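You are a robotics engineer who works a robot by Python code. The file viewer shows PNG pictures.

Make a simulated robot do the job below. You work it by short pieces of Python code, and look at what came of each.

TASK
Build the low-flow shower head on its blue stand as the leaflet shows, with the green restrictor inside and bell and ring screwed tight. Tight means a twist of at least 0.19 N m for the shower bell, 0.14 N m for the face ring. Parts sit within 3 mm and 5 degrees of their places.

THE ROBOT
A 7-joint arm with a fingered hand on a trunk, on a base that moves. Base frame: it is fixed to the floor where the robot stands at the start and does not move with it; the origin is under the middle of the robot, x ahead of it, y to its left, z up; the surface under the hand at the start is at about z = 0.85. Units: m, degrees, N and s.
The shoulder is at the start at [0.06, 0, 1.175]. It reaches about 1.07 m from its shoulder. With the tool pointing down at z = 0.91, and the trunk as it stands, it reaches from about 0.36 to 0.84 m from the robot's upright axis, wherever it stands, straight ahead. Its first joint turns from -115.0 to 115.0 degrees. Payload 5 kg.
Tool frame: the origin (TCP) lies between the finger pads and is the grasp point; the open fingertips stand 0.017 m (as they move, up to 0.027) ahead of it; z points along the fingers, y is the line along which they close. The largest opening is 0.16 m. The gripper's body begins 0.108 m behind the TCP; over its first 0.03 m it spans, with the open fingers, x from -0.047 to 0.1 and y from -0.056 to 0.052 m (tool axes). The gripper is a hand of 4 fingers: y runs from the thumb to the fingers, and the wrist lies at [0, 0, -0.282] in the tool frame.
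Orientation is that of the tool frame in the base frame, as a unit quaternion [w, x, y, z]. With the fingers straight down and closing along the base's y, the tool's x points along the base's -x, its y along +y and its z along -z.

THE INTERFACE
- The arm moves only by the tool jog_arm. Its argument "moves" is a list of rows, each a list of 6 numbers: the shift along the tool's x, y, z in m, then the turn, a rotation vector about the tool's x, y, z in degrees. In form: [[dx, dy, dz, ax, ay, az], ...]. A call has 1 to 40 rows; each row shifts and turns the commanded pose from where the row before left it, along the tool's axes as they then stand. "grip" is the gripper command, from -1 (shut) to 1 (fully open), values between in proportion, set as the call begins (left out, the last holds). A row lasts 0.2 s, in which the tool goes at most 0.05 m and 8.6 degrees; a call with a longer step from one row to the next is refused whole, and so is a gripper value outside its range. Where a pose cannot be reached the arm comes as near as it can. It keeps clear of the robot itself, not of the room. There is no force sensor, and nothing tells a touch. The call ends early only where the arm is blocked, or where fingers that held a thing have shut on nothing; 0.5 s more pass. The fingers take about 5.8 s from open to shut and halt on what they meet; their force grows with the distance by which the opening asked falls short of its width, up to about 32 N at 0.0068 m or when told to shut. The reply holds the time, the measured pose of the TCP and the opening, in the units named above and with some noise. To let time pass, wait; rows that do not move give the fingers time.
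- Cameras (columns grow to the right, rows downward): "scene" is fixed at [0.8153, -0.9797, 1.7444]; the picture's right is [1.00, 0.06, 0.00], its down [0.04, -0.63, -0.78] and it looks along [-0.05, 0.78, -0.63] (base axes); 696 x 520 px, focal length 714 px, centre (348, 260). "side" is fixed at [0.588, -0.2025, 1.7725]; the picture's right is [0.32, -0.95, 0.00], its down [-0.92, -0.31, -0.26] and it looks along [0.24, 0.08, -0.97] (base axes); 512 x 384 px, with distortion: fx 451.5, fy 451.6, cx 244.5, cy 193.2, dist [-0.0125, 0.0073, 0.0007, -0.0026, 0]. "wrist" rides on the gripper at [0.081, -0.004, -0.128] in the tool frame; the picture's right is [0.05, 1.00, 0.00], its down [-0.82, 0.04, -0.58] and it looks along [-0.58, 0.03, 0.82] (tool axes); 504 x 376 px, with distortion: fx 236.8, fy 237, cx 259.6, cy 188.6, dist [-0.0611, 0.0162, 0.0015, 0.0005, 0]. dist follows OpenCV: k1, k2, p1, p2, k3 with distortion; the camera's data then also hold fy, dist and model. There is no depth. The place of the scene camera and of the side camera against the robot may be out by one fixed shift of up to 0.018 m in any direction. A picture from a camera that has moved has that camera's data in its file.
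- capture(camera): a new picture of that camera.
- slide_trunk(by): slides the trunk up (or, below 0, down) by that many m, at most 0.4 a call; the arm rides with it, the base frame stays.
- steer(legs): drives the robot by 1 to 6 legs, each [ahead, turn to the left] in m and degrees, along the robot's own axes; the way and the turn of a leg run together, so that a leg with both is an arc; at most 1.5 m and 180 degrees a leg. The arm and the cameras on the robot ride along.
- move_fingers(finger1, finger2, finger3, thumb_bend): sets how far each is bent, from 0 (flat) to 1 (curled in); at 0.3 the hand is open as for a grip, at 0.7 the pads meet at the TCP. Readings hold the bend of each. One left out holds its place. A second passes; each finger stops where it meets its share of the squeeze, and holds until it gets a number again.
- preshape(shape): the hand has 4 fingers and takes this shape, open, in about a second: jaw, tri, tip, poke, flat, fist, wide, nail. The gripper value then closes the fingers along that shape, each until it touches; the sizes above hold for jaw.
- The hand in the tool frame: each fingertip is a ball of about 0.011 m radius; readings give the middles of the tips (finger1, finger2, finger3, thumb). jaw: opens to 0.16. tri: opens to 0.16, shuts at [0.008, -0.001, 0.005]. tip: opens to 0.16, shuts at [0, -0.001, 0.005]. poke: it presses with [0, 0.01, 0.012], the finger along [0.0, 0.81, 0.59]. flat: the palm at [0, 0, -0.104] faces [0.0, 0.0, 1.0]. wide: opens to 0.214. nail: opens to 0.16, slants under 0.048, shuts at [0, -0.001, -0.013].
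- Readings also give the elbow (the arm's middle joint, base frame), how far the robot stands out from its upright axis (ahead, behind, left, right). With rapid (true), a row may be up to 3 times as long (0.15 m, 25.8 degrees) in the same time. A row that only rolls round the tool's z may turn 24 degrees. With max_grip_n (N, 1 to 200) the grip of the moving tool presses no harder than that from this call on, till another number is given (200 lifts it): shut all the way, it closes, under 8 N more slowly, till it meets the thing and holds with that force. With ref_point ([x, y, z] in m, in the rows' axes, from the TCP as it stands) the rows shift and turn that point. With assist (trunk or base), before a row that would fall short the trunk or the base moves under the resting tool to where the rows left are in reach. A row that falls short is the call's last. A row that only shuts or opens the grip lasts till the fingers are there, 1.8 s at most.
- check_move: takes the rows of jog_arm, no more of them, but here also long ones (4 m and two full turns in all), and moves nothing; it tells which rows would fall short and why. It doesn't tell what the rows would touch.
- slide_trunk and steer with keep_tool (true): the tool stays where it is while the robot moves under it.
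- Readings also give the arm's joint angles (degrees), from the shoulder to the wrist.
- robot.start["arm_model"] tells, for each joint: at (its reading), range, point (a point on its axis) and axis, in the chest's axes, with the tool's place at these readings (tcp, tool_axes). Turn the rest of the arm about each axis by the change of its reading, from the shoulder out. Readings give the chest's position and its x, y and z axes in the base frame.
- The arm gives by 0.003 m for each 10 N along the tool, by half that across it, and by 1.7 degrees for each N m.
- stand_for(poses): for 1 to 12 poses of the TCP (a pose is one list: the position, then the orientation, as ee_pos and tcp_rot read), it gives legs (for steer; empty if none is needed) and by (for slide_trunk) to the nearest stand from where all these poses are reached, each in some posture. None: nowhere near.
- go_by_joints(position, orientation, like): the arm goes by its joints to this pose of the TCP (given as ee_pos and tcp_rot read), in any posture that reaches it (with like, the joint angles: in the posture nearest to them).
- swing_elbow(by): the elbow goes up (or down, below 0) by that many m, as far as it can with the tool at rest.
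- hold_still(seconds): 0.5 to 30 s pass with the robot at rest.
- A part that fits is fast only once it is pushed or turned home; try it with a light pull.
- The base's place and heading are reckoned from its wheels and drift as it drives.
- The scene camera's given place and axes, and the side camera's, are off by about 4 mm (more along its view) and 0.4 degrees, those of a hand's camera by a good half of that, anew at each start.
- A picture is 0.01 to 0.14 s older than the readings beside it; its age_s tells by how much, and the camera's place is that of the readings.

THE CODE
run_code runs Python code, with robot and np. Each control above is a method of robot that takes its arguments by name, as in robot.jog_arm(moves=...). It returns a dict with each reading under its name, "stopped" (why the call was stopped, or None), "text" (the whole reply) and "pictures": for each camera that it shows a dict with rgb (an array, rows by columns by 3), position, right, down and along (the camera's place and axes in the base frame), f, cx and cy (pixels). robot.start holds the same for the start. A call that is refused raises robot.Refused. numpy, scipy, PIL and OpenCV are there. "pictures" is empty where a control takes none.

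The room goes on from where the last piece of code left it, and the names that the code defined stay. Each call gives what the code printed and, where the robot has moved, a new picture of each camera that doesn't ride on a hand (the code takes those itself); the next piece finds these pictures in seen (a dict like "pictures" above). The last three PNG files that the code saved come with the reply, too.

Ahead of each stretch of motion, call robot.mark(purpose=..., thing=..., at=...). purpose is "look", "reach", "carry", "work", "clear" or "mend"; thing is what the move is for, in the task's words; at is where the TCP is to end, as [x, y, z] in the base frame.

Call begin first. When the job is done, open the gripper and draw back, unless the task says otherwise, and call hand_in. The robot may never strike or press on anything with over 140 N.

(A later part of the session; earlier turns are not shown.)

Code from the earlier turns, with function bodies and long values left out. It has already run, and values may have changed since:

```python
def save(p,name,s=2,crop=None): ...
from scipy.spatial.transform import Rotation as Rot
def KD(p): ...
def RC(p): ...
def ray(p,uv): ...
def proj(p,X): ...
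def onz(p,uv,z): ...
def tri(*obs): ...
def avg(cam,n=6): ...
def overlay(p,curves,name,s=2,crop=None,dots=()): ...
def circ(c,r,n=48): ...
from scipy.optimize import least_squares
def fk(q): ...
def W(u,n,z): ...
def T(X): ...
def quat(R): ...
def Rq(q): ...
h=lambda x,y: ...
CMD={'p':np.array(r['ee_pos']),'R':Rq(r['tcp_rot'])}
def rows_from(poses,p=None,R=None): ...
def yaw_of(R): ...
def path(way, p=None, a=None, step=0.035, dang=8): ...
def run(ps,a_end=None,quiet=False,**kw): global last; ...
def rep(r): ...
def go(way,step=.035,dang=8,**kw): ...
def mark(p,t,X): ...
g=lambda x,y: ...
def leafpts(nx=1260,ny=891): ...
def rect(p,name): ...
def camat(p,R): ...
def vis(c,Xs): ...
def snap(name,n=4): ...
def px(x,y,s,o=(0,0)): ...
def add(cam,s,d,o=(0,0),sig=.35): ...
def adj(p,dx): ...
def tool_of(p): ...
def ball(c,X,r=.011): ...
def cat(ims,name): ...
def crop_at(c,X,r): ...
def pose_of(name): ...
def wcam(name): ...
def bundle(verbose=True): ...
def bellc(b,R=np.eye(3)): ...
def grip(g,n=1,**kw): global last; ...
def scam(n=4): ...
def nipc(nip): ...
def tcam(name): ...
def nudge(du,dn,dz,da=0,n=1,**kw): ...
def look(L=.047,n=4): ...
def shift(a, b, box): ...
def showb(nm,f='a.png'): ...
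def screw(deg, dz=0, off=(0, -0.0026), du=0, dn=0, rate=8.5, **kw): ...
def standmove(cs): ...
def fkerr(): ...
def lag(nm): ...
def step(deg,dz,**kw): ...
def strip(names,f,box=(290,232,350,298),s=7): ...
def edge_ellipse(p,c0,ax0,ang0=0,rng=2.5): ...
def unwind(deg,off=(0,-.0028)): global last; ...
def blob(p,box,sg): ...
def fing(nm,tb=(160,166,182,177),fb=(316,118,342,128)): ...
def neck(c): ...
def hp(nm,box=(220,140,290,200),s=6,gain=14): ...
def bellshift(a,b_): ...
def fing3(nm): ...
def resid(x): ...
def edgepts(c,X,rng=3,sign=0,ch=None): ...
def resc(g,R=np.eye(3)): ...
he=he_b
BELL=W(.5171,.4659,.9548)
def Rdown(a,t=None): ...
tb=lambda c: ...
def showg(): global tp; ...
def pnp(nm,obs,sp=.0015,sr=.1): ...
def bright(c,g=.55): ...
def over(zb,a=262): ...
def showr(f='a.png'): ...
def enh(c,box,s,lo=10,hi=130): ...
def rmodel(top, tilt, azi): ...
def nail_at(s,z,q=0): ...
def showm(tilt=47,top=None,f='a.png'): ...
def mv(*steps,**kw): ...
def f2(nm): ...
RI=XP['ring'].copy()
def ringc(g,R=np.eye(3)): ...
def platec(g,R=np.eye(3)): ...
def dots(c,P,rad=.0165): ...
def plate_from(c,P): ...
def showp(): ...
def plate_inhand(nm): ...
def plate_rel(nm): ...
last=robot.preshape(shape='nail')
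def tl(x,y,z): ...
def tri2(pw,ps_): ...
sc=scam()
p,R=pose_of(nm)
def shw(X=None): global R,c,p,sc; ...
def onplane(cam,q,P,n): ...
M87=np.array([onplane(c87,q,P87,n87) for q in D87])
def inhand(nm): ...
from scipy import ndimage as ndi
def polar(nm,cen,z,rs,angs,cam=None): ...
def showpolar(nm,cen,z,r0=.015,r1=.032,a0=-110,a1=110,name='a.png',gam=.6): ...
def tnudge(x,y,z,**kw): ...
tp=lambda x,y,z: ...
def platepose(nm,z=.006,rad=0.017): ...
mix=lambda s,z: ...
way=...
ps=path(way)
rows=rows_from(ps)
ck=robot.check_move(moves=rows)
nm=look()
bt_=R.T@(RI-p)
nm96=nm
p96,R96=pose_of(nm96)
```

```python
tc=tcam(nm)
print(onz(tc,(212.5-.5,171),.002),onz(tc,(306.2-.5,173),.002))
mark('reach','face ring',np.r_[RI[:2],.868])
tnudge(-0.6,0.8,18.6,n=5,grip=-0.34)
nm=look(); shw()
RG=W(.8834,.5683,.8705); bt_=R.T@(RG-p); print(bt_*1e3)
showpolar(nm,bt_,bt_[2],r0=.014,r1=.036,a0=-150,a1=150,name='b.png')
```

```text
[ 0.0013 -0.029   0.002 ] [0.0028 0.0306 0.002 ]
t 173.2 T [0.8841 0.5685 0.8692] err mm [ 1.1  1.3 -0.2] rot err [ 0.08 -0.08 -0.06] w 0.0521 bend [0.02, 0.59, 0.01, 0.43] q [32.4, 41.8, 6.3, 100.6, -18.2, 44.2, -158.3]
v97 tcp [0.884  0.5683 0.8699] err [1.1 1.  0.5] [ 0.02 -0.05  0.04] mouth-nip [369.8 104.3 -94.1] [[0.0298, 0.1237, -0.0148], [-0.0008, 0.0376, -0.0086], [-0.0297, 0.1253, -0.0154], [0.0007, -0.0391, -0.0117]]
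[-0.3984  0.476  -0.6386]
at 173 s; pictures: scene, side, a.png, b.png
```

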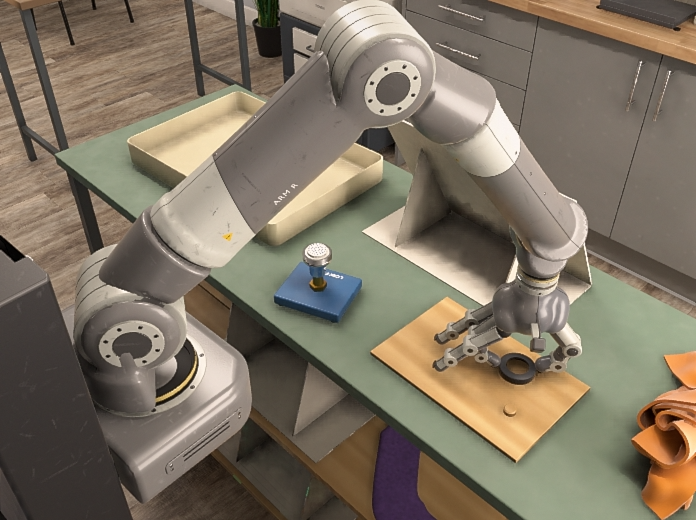

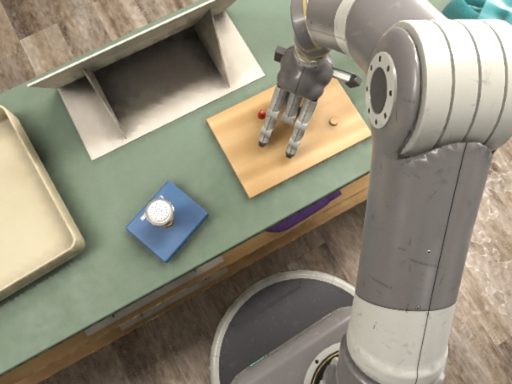

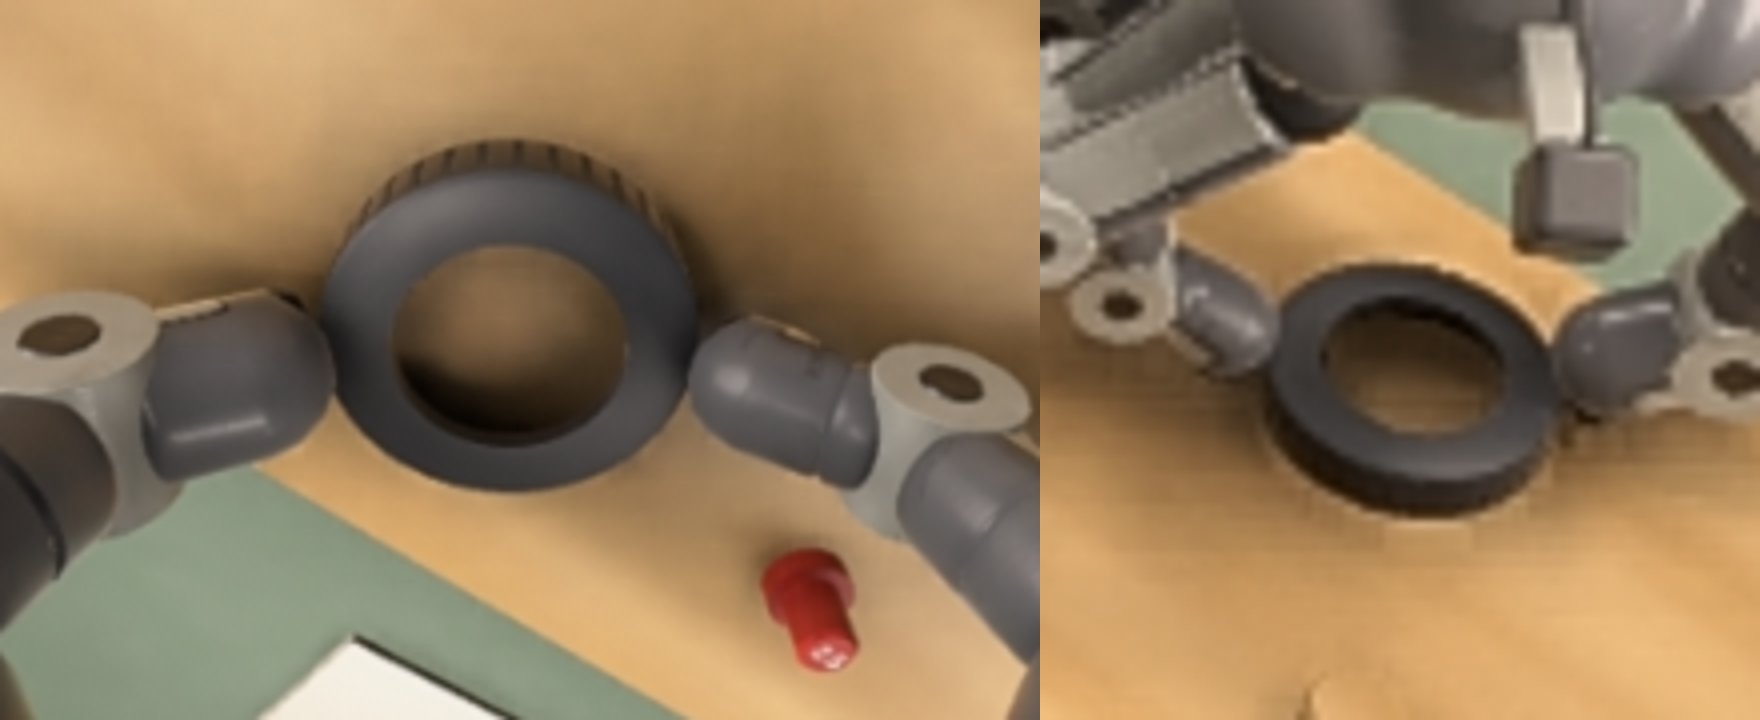

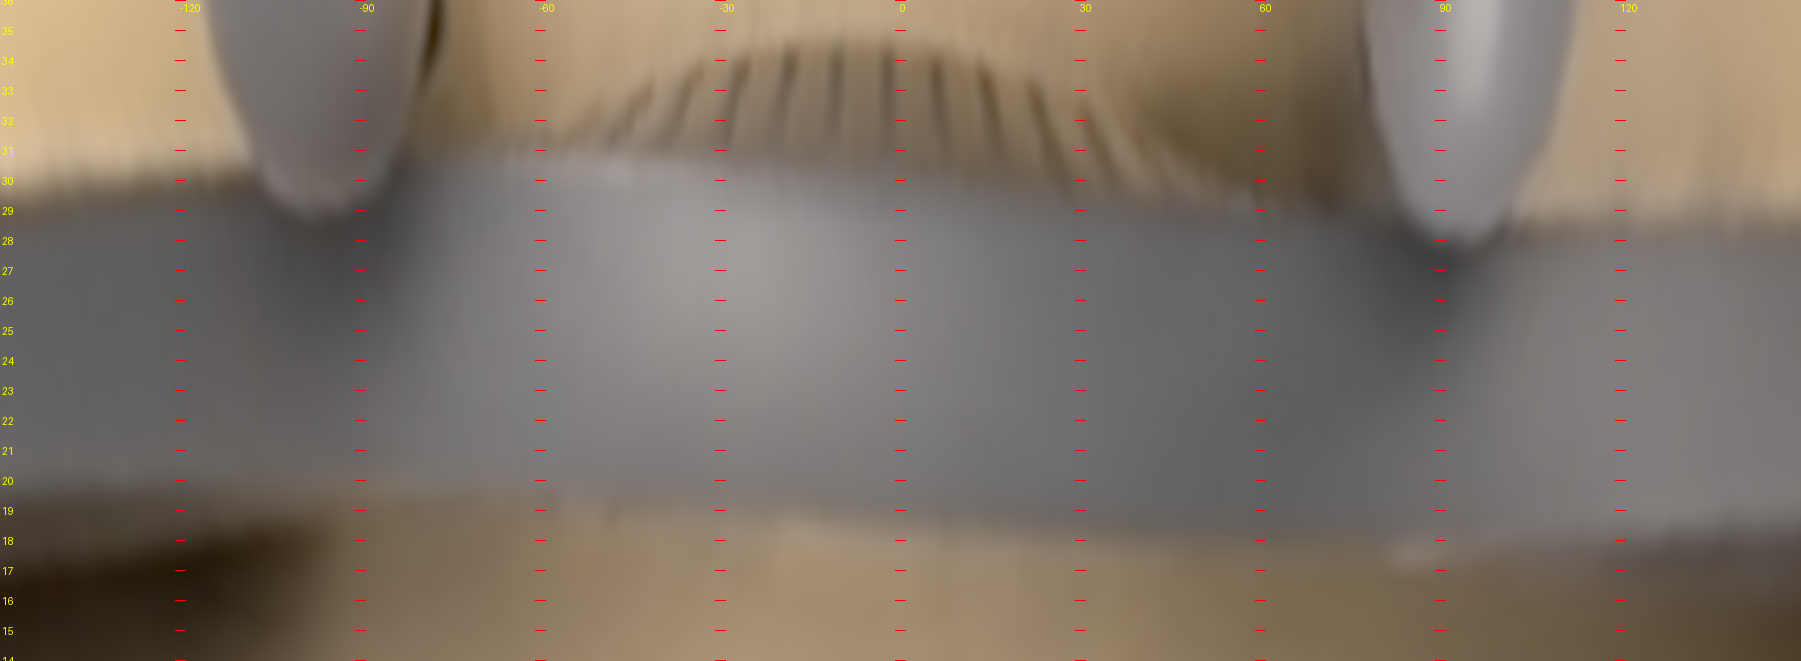

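```python
nudge(0,0,-2.0,n=2,grip=-1,max_grip_n=7)
nm=look(); shw()
bt_=R.T@(RG-p); print(bt_*1e3)
showpolar(nm,[0,0],bt_[2],r0=.014,r1=.036,a0=-150,a1=150,name='b.png')
```

```text
t 174.1 T [0.8843 0.5679 0.8699] err mm [1.3 0.6 2.5] rot err [ 0.24 -0.09 -0.06] w 0.0509 bend [0.06, 0.61, 0.07, 0.45] q [32.4, 41.7, 6.2, 100.6, -18.2, 44.0, -158.2]
v98 tcp [0.8837 0.568  0.8699] err [0.7 0.7 2.5] [ 0.18 -0.07  0.07] mouth-nip [369.6 104.1 -94. ] [[0.0295, 0.1199, -0.0107], [0.0002, 0.0352, -0.0089], [-0.0304, 0.1184, -0.0106], [0.0002, -0.0374, -0.0118]]
[-0.4237  0.0429 -0.6247]
at 174 s; pictures: scene, side, a.png, b.png
```

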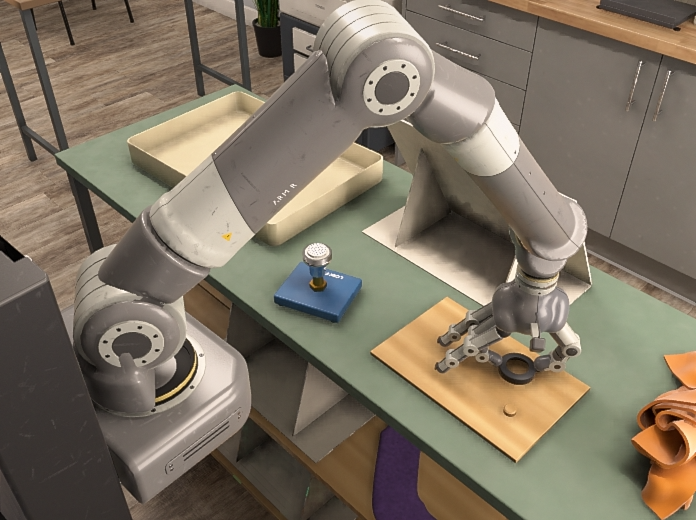

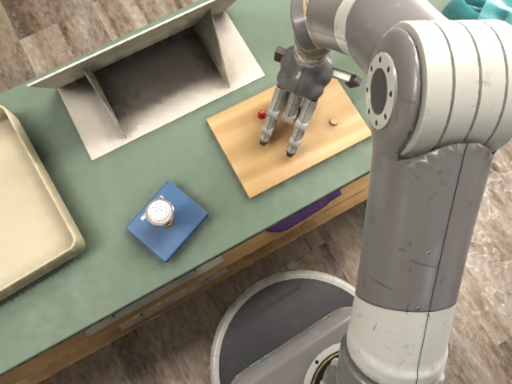

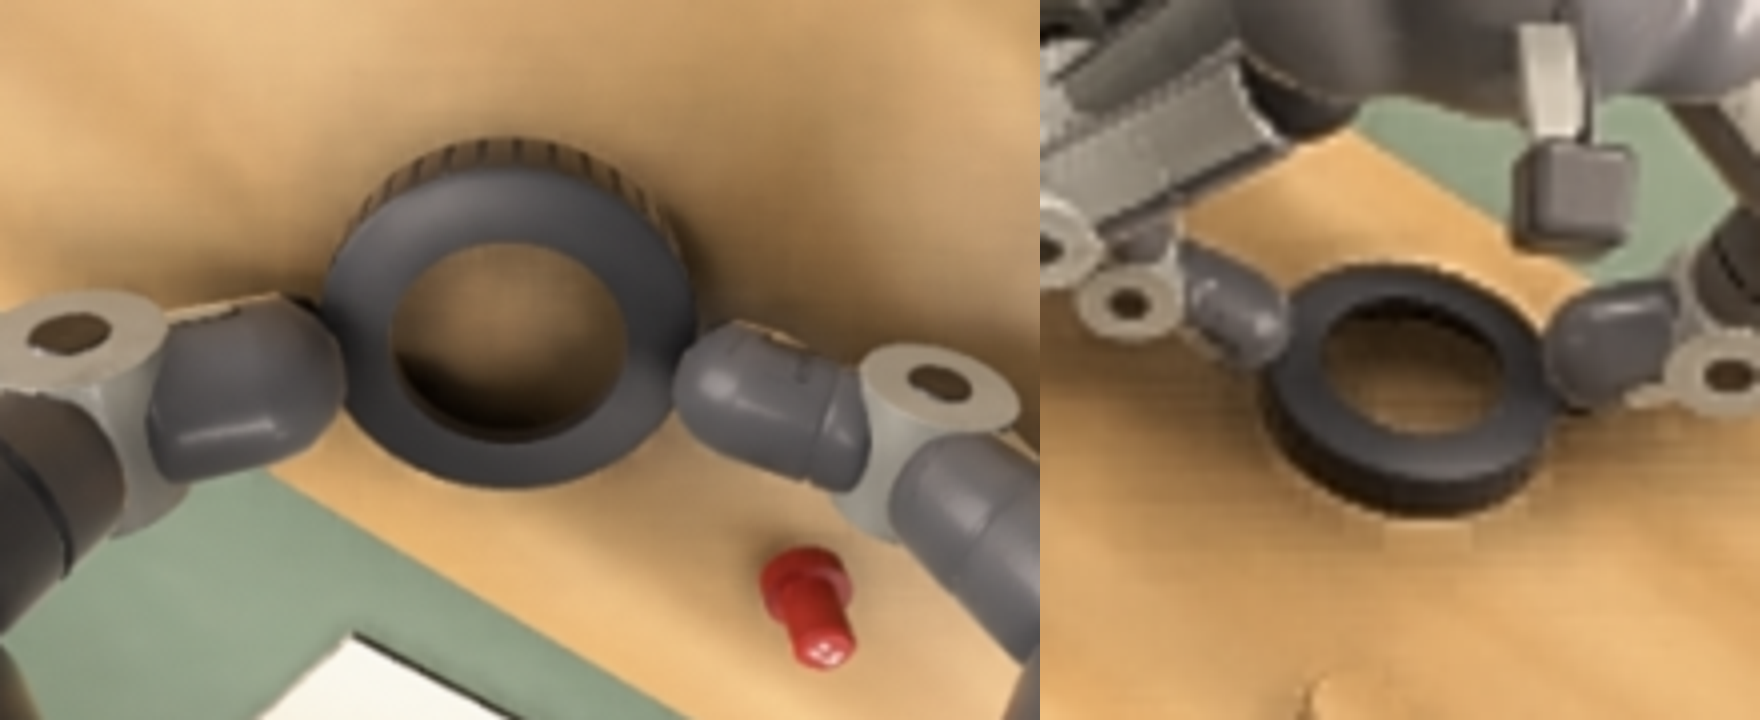

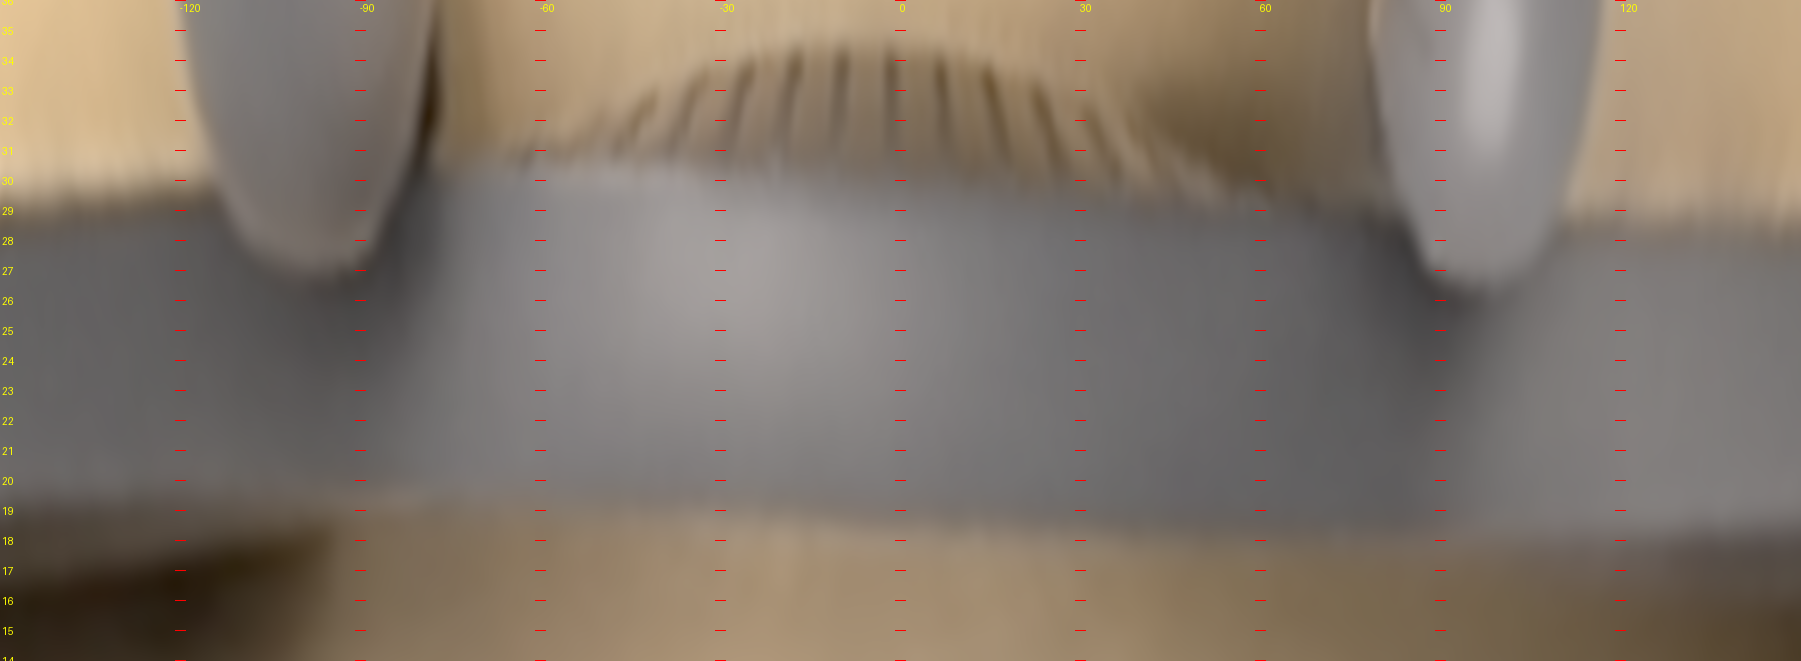

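```python
nm98=nm
mark('carry','face ring',np.r_[BELL[:2],.965])
pc=CMD['p'].copy(); Rc=CMD['R'].copy()
run([(pc+[0,0,z*1e-3],Rc) for z in (1,2,3,4,5.5,7.5,10,13)])
print(last['stopped'])
nm=look(); shw()
showpolar(nm,[0,0],-.0006,r0=.014,r1=.036,a0=-150,a1=150,name='b.png')
```

```text
t 176.2 T [0.8829 0.5682 0.88  ] err mm [-0.1  1.  -0.4] rot err [ 0.24 -0.09 -0.06] w 0.0509 bend [0.26, 0.61, 0.26, 0.46] q [32.5, 40.5, 6.5, 100.8, -18.4, 45.3, -158.6]
None
v99 tcp [0.8828 0.5684 0.8806] err [-0.1  1.2  0.2] [ 0.21 -0.02  0.05] mouth-nip [368.7 104.5 -83.4] [[0.0298, 0.0958, 0.0043], [0.0002, 0.0352, -0.0089], [-0.0295, 0.0964, 0.0046], [0.0005, -0.037, -0.0136]]
at 176 s; pictures: scene, side, a.png, b.png
```

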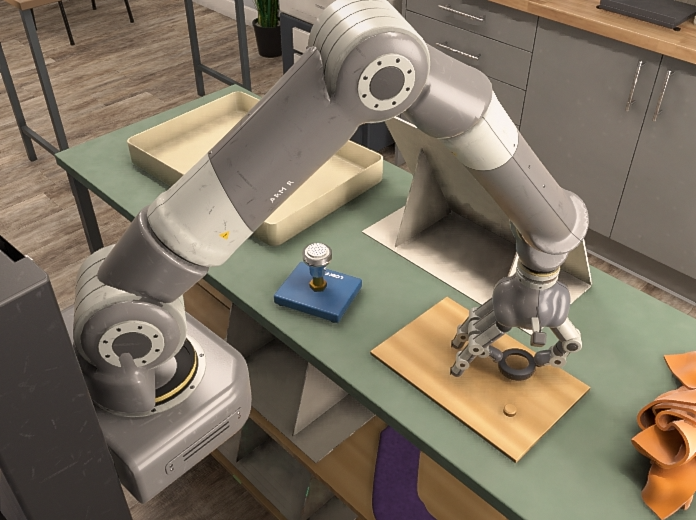

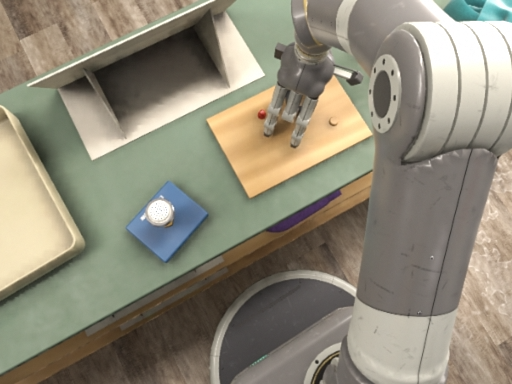

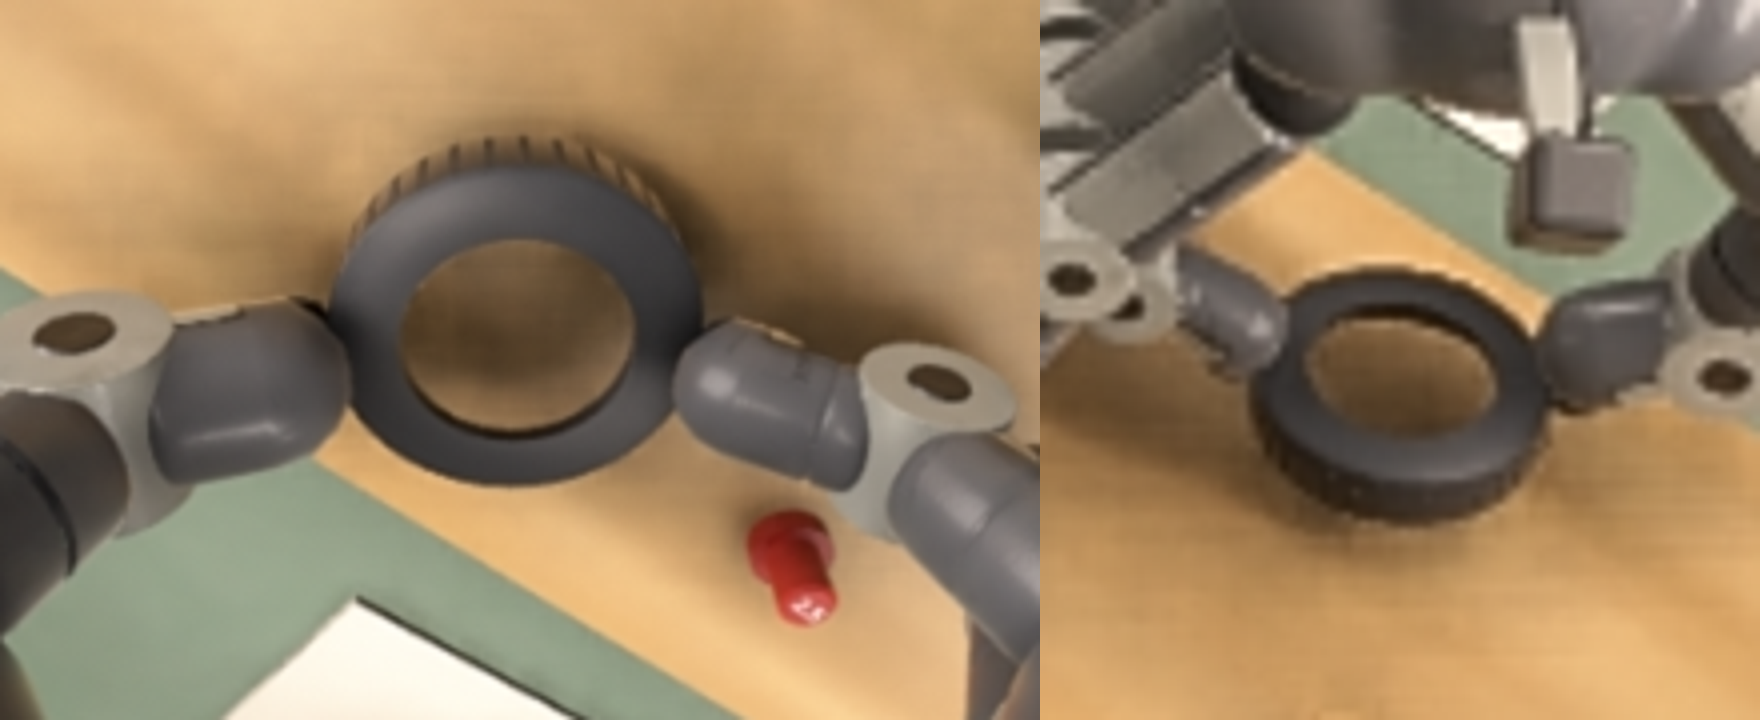

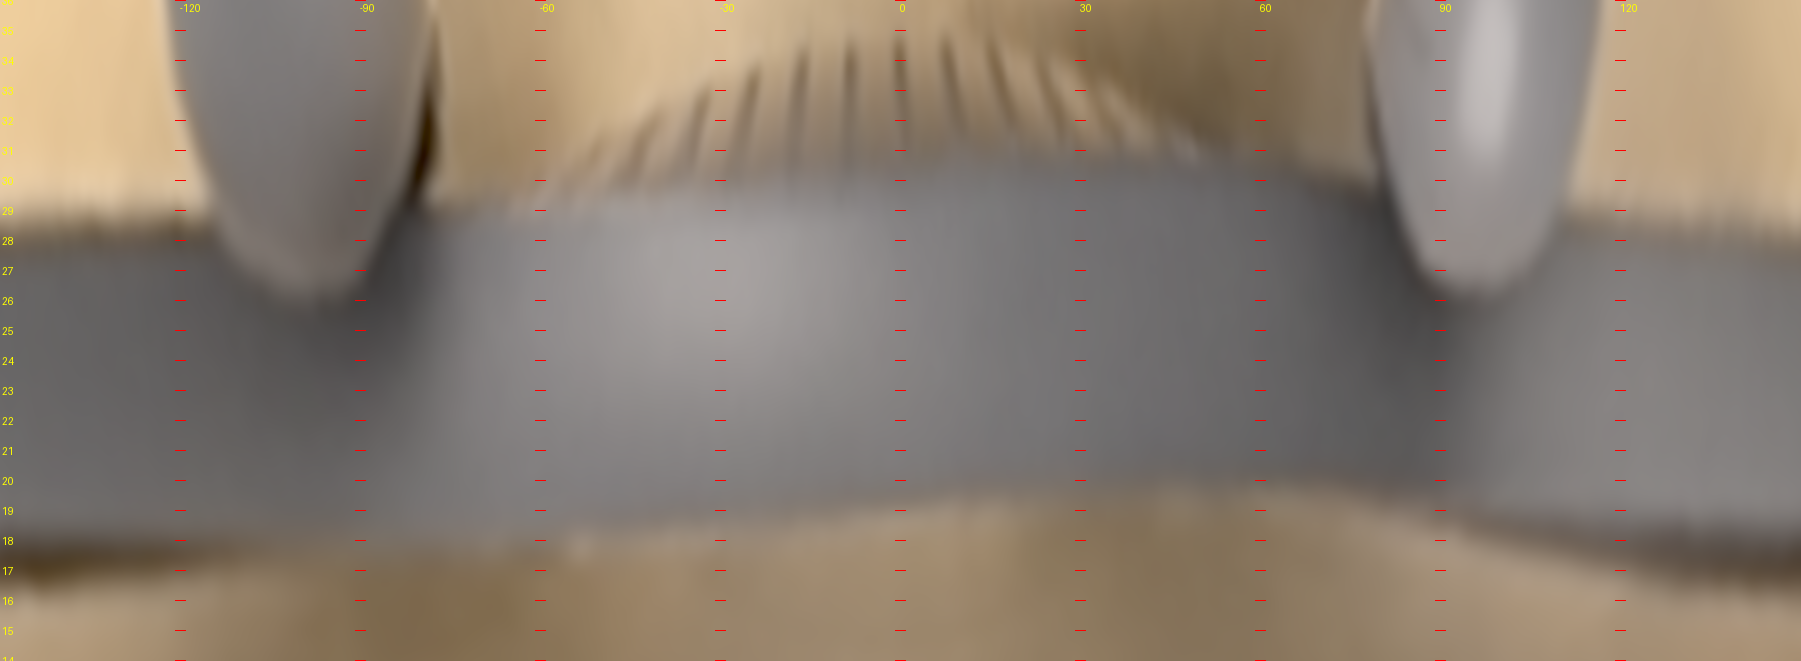

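```python
def ring_pts(x,r,an,dz=0):
    return Rot.from_rotvec([x[3],x[4],0]).apply(np.c_[r*np.cos(an),r*np.sin(an),np.zeros(len(an))+dz])+x[:3]
def ring_edges(cam,x,r,an,dz=0,rng=.0013,sign=1):
    im=cam['rgb'].astype(float); f=np.log(im+8)
    ds=np.linspace(-rng,rng,27); Q=np.array([proj(cam,ring_pts(x,r+d,an,dz)) for d in ds])
    V=np.stack([ndi.map_coordinates(im[...,k],[Q[...,1],Q[...,0]],order=3) for k in range(3)],-1)
    g=np.linalg.norm(np.gradient(V,axis=0),axis=2); w=np.clip(g-.6*g.max(0),0,None)
    return (Q*w[...,None]).sum(0)/w.sum(0)[:,None], g.max(0)
def rad_res(cam,x,Q,r,dz=0):
    Rr=Rot.from_rotvec([x[3],x[4],0]); n=Rr.apply([0,0,1.]); P=x[:3]+n*dz
    o=np.array(cam['position']); X=o+Q*(((P-o)@n)/(Q@n))[:,None]
    return np.linalg.norm(X-P,axis=1)-r
AO=np.radians(np.r_[np.arange(122,239,3),np.arange(-72,-56,3),np.arange(58,72,3)]); AI=np.radians(np.arange(-80,70,3)); AN=np.radians(np.arange(-50,51,3))
def rays(cam,Q): return np.array([onz(cam,q,0.)-np.array(cam['position']) for q in Q])
def ringfit(nm,x0,cal=None,AO=AO,AI=AI):
    cam=tcam(nm); x=np.array(x0,float)
    for it in range(4):
        Qo,go_=ring_edges(cam,x,RO,AO); Qi,gi=ring_edges(cam,x,RIN,AI,DZI); Qo=rays(cam,Qo); Qi=rays(cam,Qi)
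        r=least_squares(lambda x:1e3*np.r_[rad_res(cam,x,Qo,RO),rad_res(cam,x,Qi,RIN,DZI)],x,x_scale=[1e-3]*3+[1e-2]*2,loss='soft_l1',f_scale=.1); x=r.x
    p,R=pose_of(nm); n=Rot.from_rotvec([x[3],x[4],0]).apply([0,0,1.])
    print('ring top',np.round(x[:3]*1e3,2),'rot',np.round(np.degrees(x[3:]),1),'rms',round(r.fun.std(),2),'T',T(p+R@x[:3]),'bot T',T(p+R@(x[:3]+n*.013)))
    return x
RO,RIN,DZI=.0295,.0186,0
cam=tcam(nm98); x=np.array([.0005,-.0006,-.0006,0,0])
for it in range(3):
    Qo,_=ring_edges(cam,x,RO,AO); Qi,_=ring_edges(cam,x,RIN,AI,DZI); Qo=rays(cam,Qo); Qi=rays(cam,Qi)
    r=least_squares(lambda v:1e3*np.r_[rad_res(cam,np.r_[v[:2],-.0006,0,0],Qo,v[2]),rad_res(cam,np.r_[v[:2],-.0006,0,0],Qi,v[3],v[4])],[x[0],x[1],RO,RIN,DZI],x_scale=1e-3,loss='soft_l1',f_scale=.1)
    x[:2]=r.x[:2]; RO,RIN,DZI=r.x[2:]
print(r.x*1e3,r.fun.std())
x98=ringfit(nm98,x); x97=ringfit('v97',x); x96=ringfit('v96',[-.0008,.001,.018,0,0]); xr=ringfit(nm,x+[.0005,.001,0,0,0])
cam=tcam(nm); an=np.linspace(0,2*np.pi,72)
overlay(cam,[(ring_pts(xr,RO,an),'cyan'),(ring_pts(xr,RIN,an,DZI),'red'),(ring_pts(xr,RO,an,.012),'yellow')],'a.png',s=9,crop=(200,115,320,220))
```

```text
[ 0.7689 -0.6776 29.8793 18.492  -1.7545] 0.13543660897221121
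ring top [ 0.71 -0.69 -0.49] rot [-0.2 -0.1] rms 0.13 T [0.8847 0.5678 0.8704] bot T [0.8846 0.5679 0.8574]
ring top [ 0.46 -0.45 -0.94] rot [-0.1 -0.3] rms 0.11 T [0.8847 0.5682 0.8708] bot T [0.8846 0.5682 0.8578]
ring top [ 0.13  0.95 16.68] rot [-0.4  0.1] rms 0.14 T [0.884  0.5676 0.8717] bot T [0.8839 0.5676 0.8587]
ring top [0.64 0.75 0.69] rot [ 2.5 -1. ] rms 0.14 T [0.8826 0.5675 0.8799] bot T [0.8829 0.5681 0.8669]
at 176 s; pictures: a.png
```

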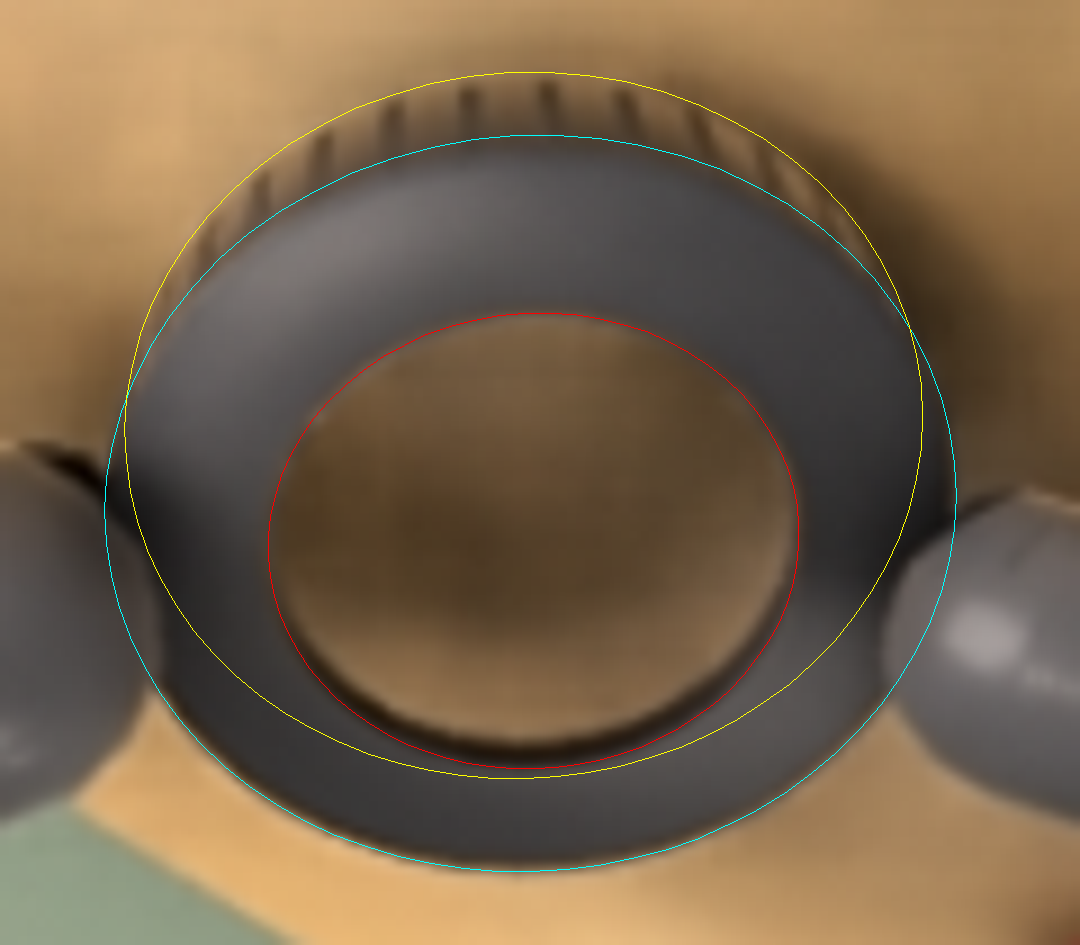

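```python
nm=look(); x2=ringfit(nm,xr)
assert abs(x2[2]-xr[2])<.0004
xr=(xr+x2)/2
def ringR(yaw,x=None,k=1):
    x=xr if x is None else x
    return Rdown(yaw)@Rot.from_rotvec([-k*x[3],-k*x[4],0]).as_matrix()
p0=CMD['p'].copy(); YA=305
PH=np.r_[BELL[:2],.984]-ringR(YA)@xr[:3]
from scipy.interpolate import PchipInterpolator as PI
key=np.array([[0,0,p0[2]],[3,0.0,.915],[6,.1,.965],[9,.3,.995],[14,.68,1.002],[18,.94,.999],[20,.995,.991],[21,1,PH[2]]])
f=PI(key[:,0],key[:,1:]); ps=[]
for i in range(1,22):
    s,z=f(i); ps.append((np.r_[p0[:2]+(PH-p0)[:2]*s,z],ringR(265+(YA-265)*s,k=s)))
ck=robot.check_move(moves=rows_from(ps)); print(ck['text'])
assert 'every row' in ck['text']
run(ps,a_end=YA); print(last['stopped'],CMD['a'],last["joints allow a turn about the tool's z of"])
nm=look(); xr=ringfit(nm,xr); shw(bellc(BELL))
```

```text
v100 tcp [0.8828 0.5684 0.8806] err [-0.1  1.2  0.2] [ 0.21 -0.02  0.05] mouth-nip [368.7 104.5 -83.4] [[0.0298, 0.0958, 0.0043], [0.0002, 0.0352, -0.0089], [-0.0295, 0.0964, 0.0046], [0.0005, -0.037, -0.0136]]
ring top [0.64 0.76 0.67] rot [ 2.5 -1. ] rms 0.15 T [0.8826 0.5675 0.8799] bot T [0.883  0.568  0.8669]
every row is in reach
fingertips at the last pose, as now bent (base frame): [[0.636, -0.085, 0.985], [0.669, -0.025, 0.995], [0.602, -0.036, 0.984], [0.728, 0.017, 0.996]]
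t 181.0 T [0.5172 0.4661 0.9842] err mm [ 0.6 -0.7 -0.4] rot err [ 0.05 -0.11 -0.23] w 0.0509 bend [0.26, 0.61, 0.27, 0.46] q [8.7, 18.8, 26.7, 121.2, -24.9, 52.7, -153.7]
None 305 [360.0, -40.0]
v101 tcp [0.5167 0.4668 0.9847] err [ 0. -0.  0.] [ 0.01 -0.11 -0.15] mouth-nip [ 1.   1.6 20.7] [[0.0298, 0.0958, 0.0043], [0.0002, 0.0352, -0.0089], [-0.0302, 0.0945, 0.0038], [0.0005, -0.037, -0.0136]]
ring top [0.59 0.62 0.65] rot [ 2.8 -1.1] rms 0.3 T [0.5171 0.466  0.9841] bot T [0.5171 0.4661 0.9711]
at 181 s; pictures: scene, side, a.png
```

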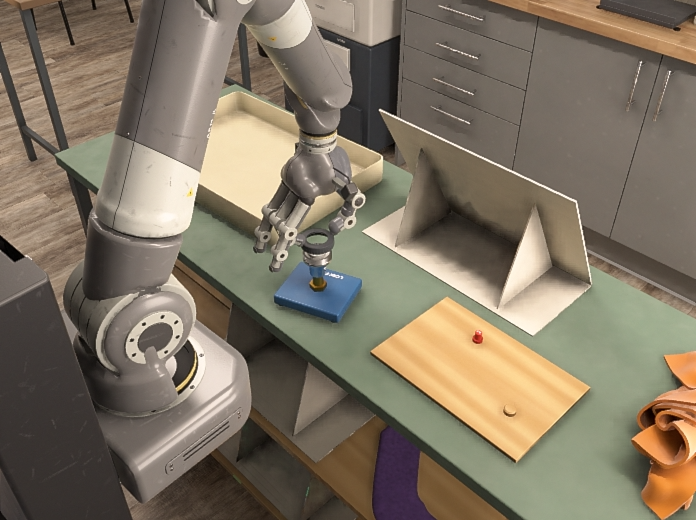

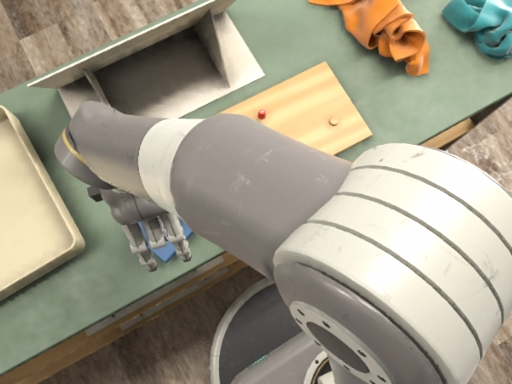

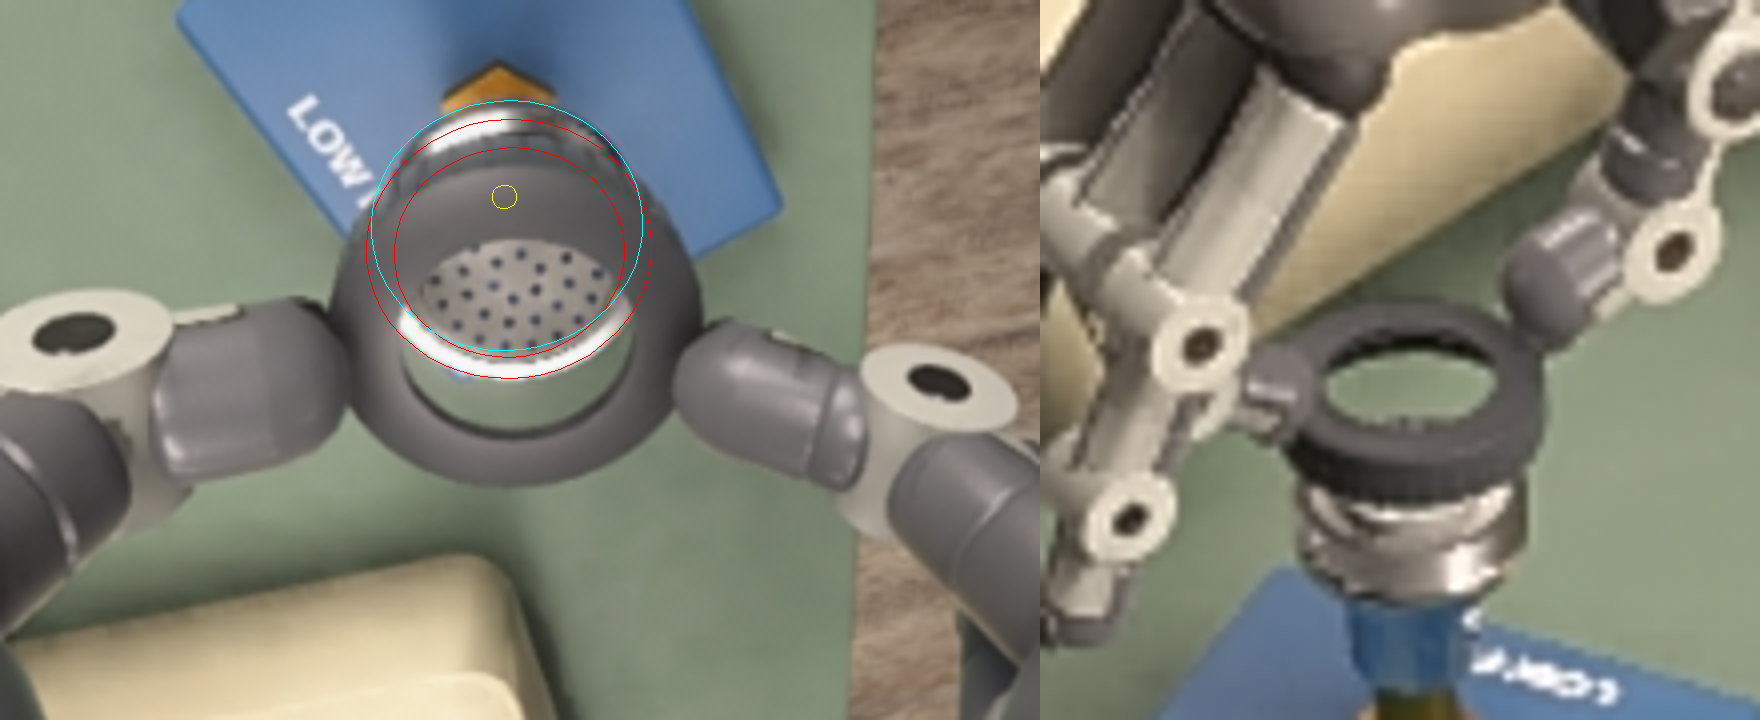

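```python
x94,_=platepose('v94'); p94,R94=pose_of('v94'); m87=M87.mean(0)
DW=((Rot.from_rotvec([0,0,x94[5]])).apply(M87-m87))@R94.T
ZD=.9620
def platexy(nm,show=True):
    cam=tcam(nm); p,R=pose_of(nm); g=R.T@(np.r_[BELL[:2],ZD]-p)
    D=dots(cam,g,.018); best=None
    mod=lambda v: proj(cam,(Rot.from_rotvec([0,0,v[2]]).apply(DW)+[v[0],v[1],0])@R+g)
    for dx in np.arange(-.003,.0031,.0015):
      for dy in np.arange(-.003,.0031,.0015):
       for a in PA:
        v=np.array([dx,dy,a])
        for it in range(3):
            dd=np.linalg.norm(D[:,None]-mod(v)[None],axis=2); j=dd.argmin(1); ok=dd.min(1)<[2.5,1.2,.6][it]
            if ok.sum()<6: break
            v=least_squares(lambda v:(mod(v)[j[ok]]-D[ok]).ravel(),v,x_scale=[1e-3,1e-3,1e-2]).x
        e=np.minimum(np.linalg.norm(D[:,None]-mod(v)[None],axis=2).min(1),1).mean()
        if best is None or e<best[0]: best=(e,v,ok.sum())
    e,v,k=best; P=np.r_[BELL[:2]+v[:2],ZD]
    print('plate dots',len(D),k,round(e,2),'T',T(P),'turn',round(np.degrees(v[2]),1))
    return P
PA=[0.]
Pp=platexy(nm); print('ring - plate mm',np.round((T(p+R@xr[:3])-T(Pp))*1e3,2))
```

```text
plate 29 28 0.17 tool [10.97 30.79 -0.9 ] rot [-0.  -0.9 -2.8] T [0.5171 0.4651 0.9623] tilt 0.8 normal u,n [ 0.006 -0.013]
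plate dots 28 22 0.37 T [0.517 0.465 0.962] turn 0.5
ring - plate mm [ 0.13  0.98 22.06]
at 181 s; pictures: none, as the robot has not moved
```

```python
xr=np.array([.00062,.0007,.00067,np.radians(2.55),np.radians(-1.0)])
def rmove(du,dn,dz,da=0,n=1,**kw):
    cen=CMD['p']+CMD['R']@xr[:3]; a0=CMD['a']; ps=[]
    for i in range(1,n+1):
        s=i/n; Rr=ringR(a0+da*s); ps.append((cen+W(du,dn,dz)*1e-3*s-Rr@xr[:3],Rr))
    run(ps,a_end=a0+da,**kw)
def rlook(fit=True):
    global nm,xn,Pp
    nm=look(); xn=ringfit(nm,xn); shw()
    if fit:
        Pp=platexy(nm); print('ring - plate mm',np.round((T(p+R@xn[:3])-T(Pp))*1e3,2))
xn=xr.copy()
rmove(0,-.6,-14,n=3)
rlook()
```

```text
t 181.9 T [0.516  0.4686 0.9708] err mm [-0.7  2.4  0.2] rot err [ 0.06 -0.08 -0.23] w 0.0509 bend [0.26, 0.61, 0.27, 0.46] q [8.2, 20.5, 26.2, 121.6, -25.4, 50.4, -152.1]
v102 tcp [0.5169 0.4691 0.9705] err [ 0.2  2.9 -0.1] [-0.01  0.02 -0.18] mouth-nip [1.3 3.9 6.5] [[0.0298, 0.0958, 0.0043], [0.0002, 0.0352, -0.0089], [-0.0302, 0.0945, 0.0038], [0.0005, -0.037, -0.0136]]
ring top [0.33 0.77 0.95] rot [ 3.2 -1.1] rms 0.37 T [0.517  0.4683 0.9696] bot T [0.517  0.4684 0.9566]
plate dots 34 32 0.18 T [0.5171 0.4665 0.962 ] turn 0.4
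ring - plate mm [-0.03  1.75  7.62]
at 182 s; pictures: scene, side, a.png
```

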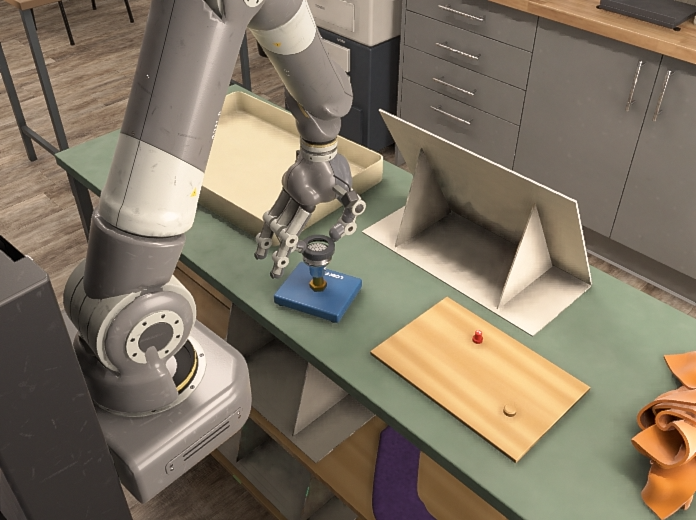

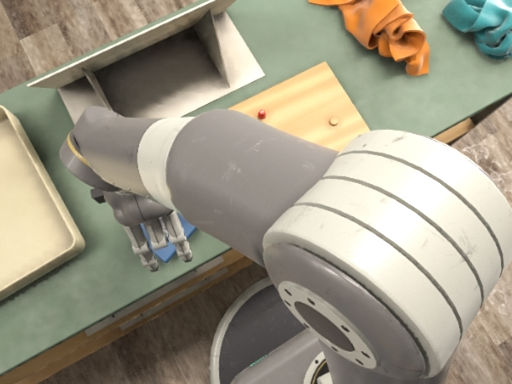

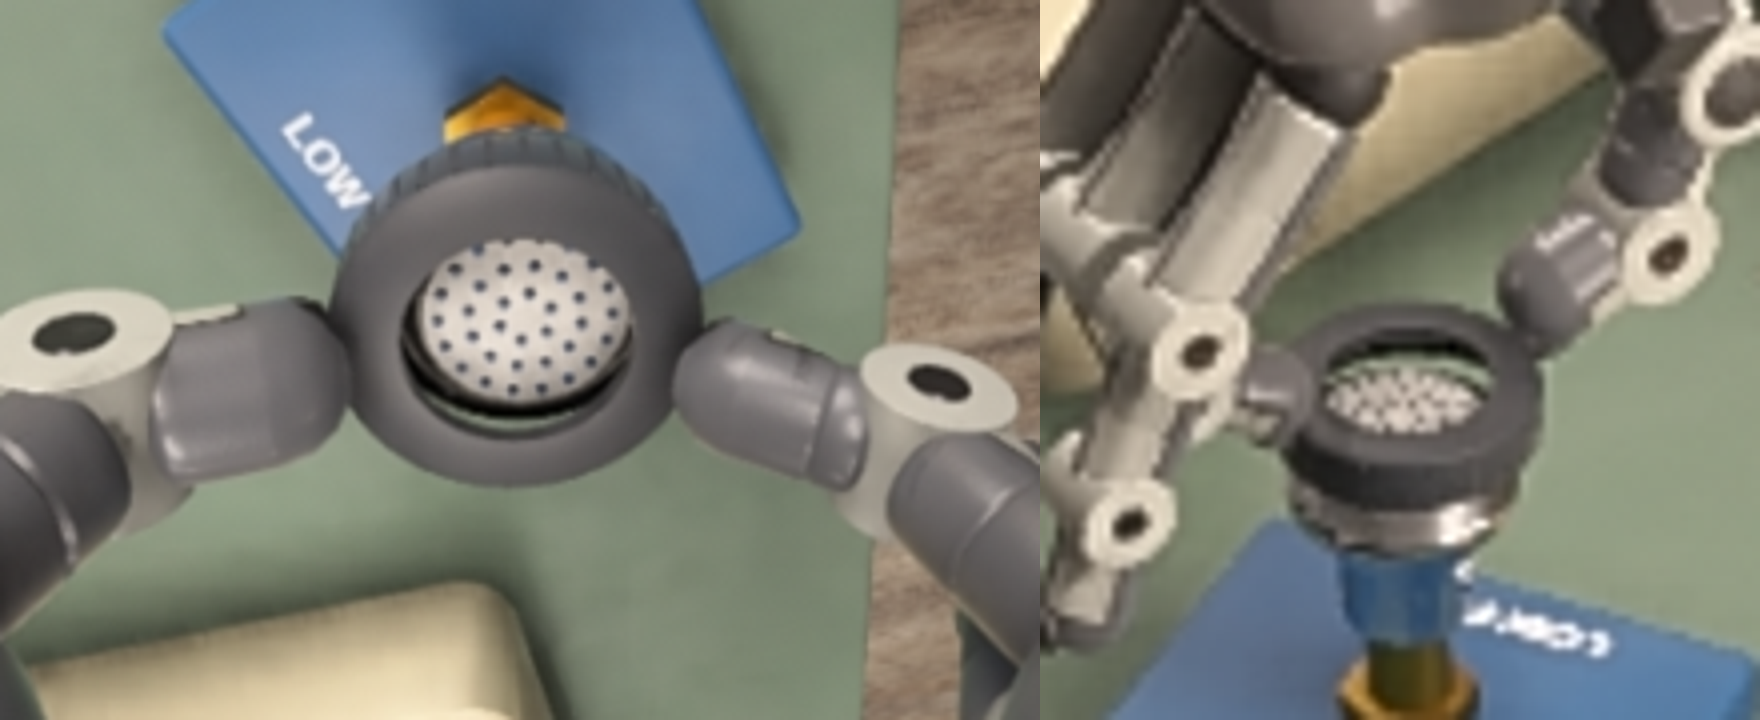

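```python
cen=CMD['p']+CMD['R']@xr[:3]; Rr=ringR(CMD['a'])
run([(cen+W(*v)*1e-3-Rr@xr[:3],Rr) for v in [(0,-1.0,-.5),(0,-1.6,-1.2),(0,-1.6,-2.3),(0,-1.6,-3.6)]])
rlook()
```

```text
t 182.9 T [0.5175 0.4668 0.9677] err mm [0.8 2.2 0.7] rot err [-0.15  0.02 -0.18] w 0.0509 bend [0.26, 0.61, 0.27, 0.46] q [8.2, 20.8, 26.1, 121.9, -25.4, 49.7, -151.7]
v103 tcp [0.5178 0.4669 0.9666] err [ 1.2  2.3 -0.5] [-0.15  0.02 -0.15] mouth-nip [2.2 1.6 2.6] [[0.0298, 0.0958, 0.0043], [0.0002, 0.0352, -0.0089], [-0.0302, 0.0945, 0.0038], [0.0005, -0.037, -0.0136]]
ring top [-0.37  1.01  1.57] rot [ 3.6 -3.8] rms 0.43 T [0.5172 0.4659 0.965 ] bot T [0.5167 0.4662 0.9521]
plate dots 39 36 0.22 T [0.5173 0.4657 0.962 ] turn 0.3
ring - plate mm [-0.07  0.25  3.04]
at 183 s; pictures: scene, side, a.png
```

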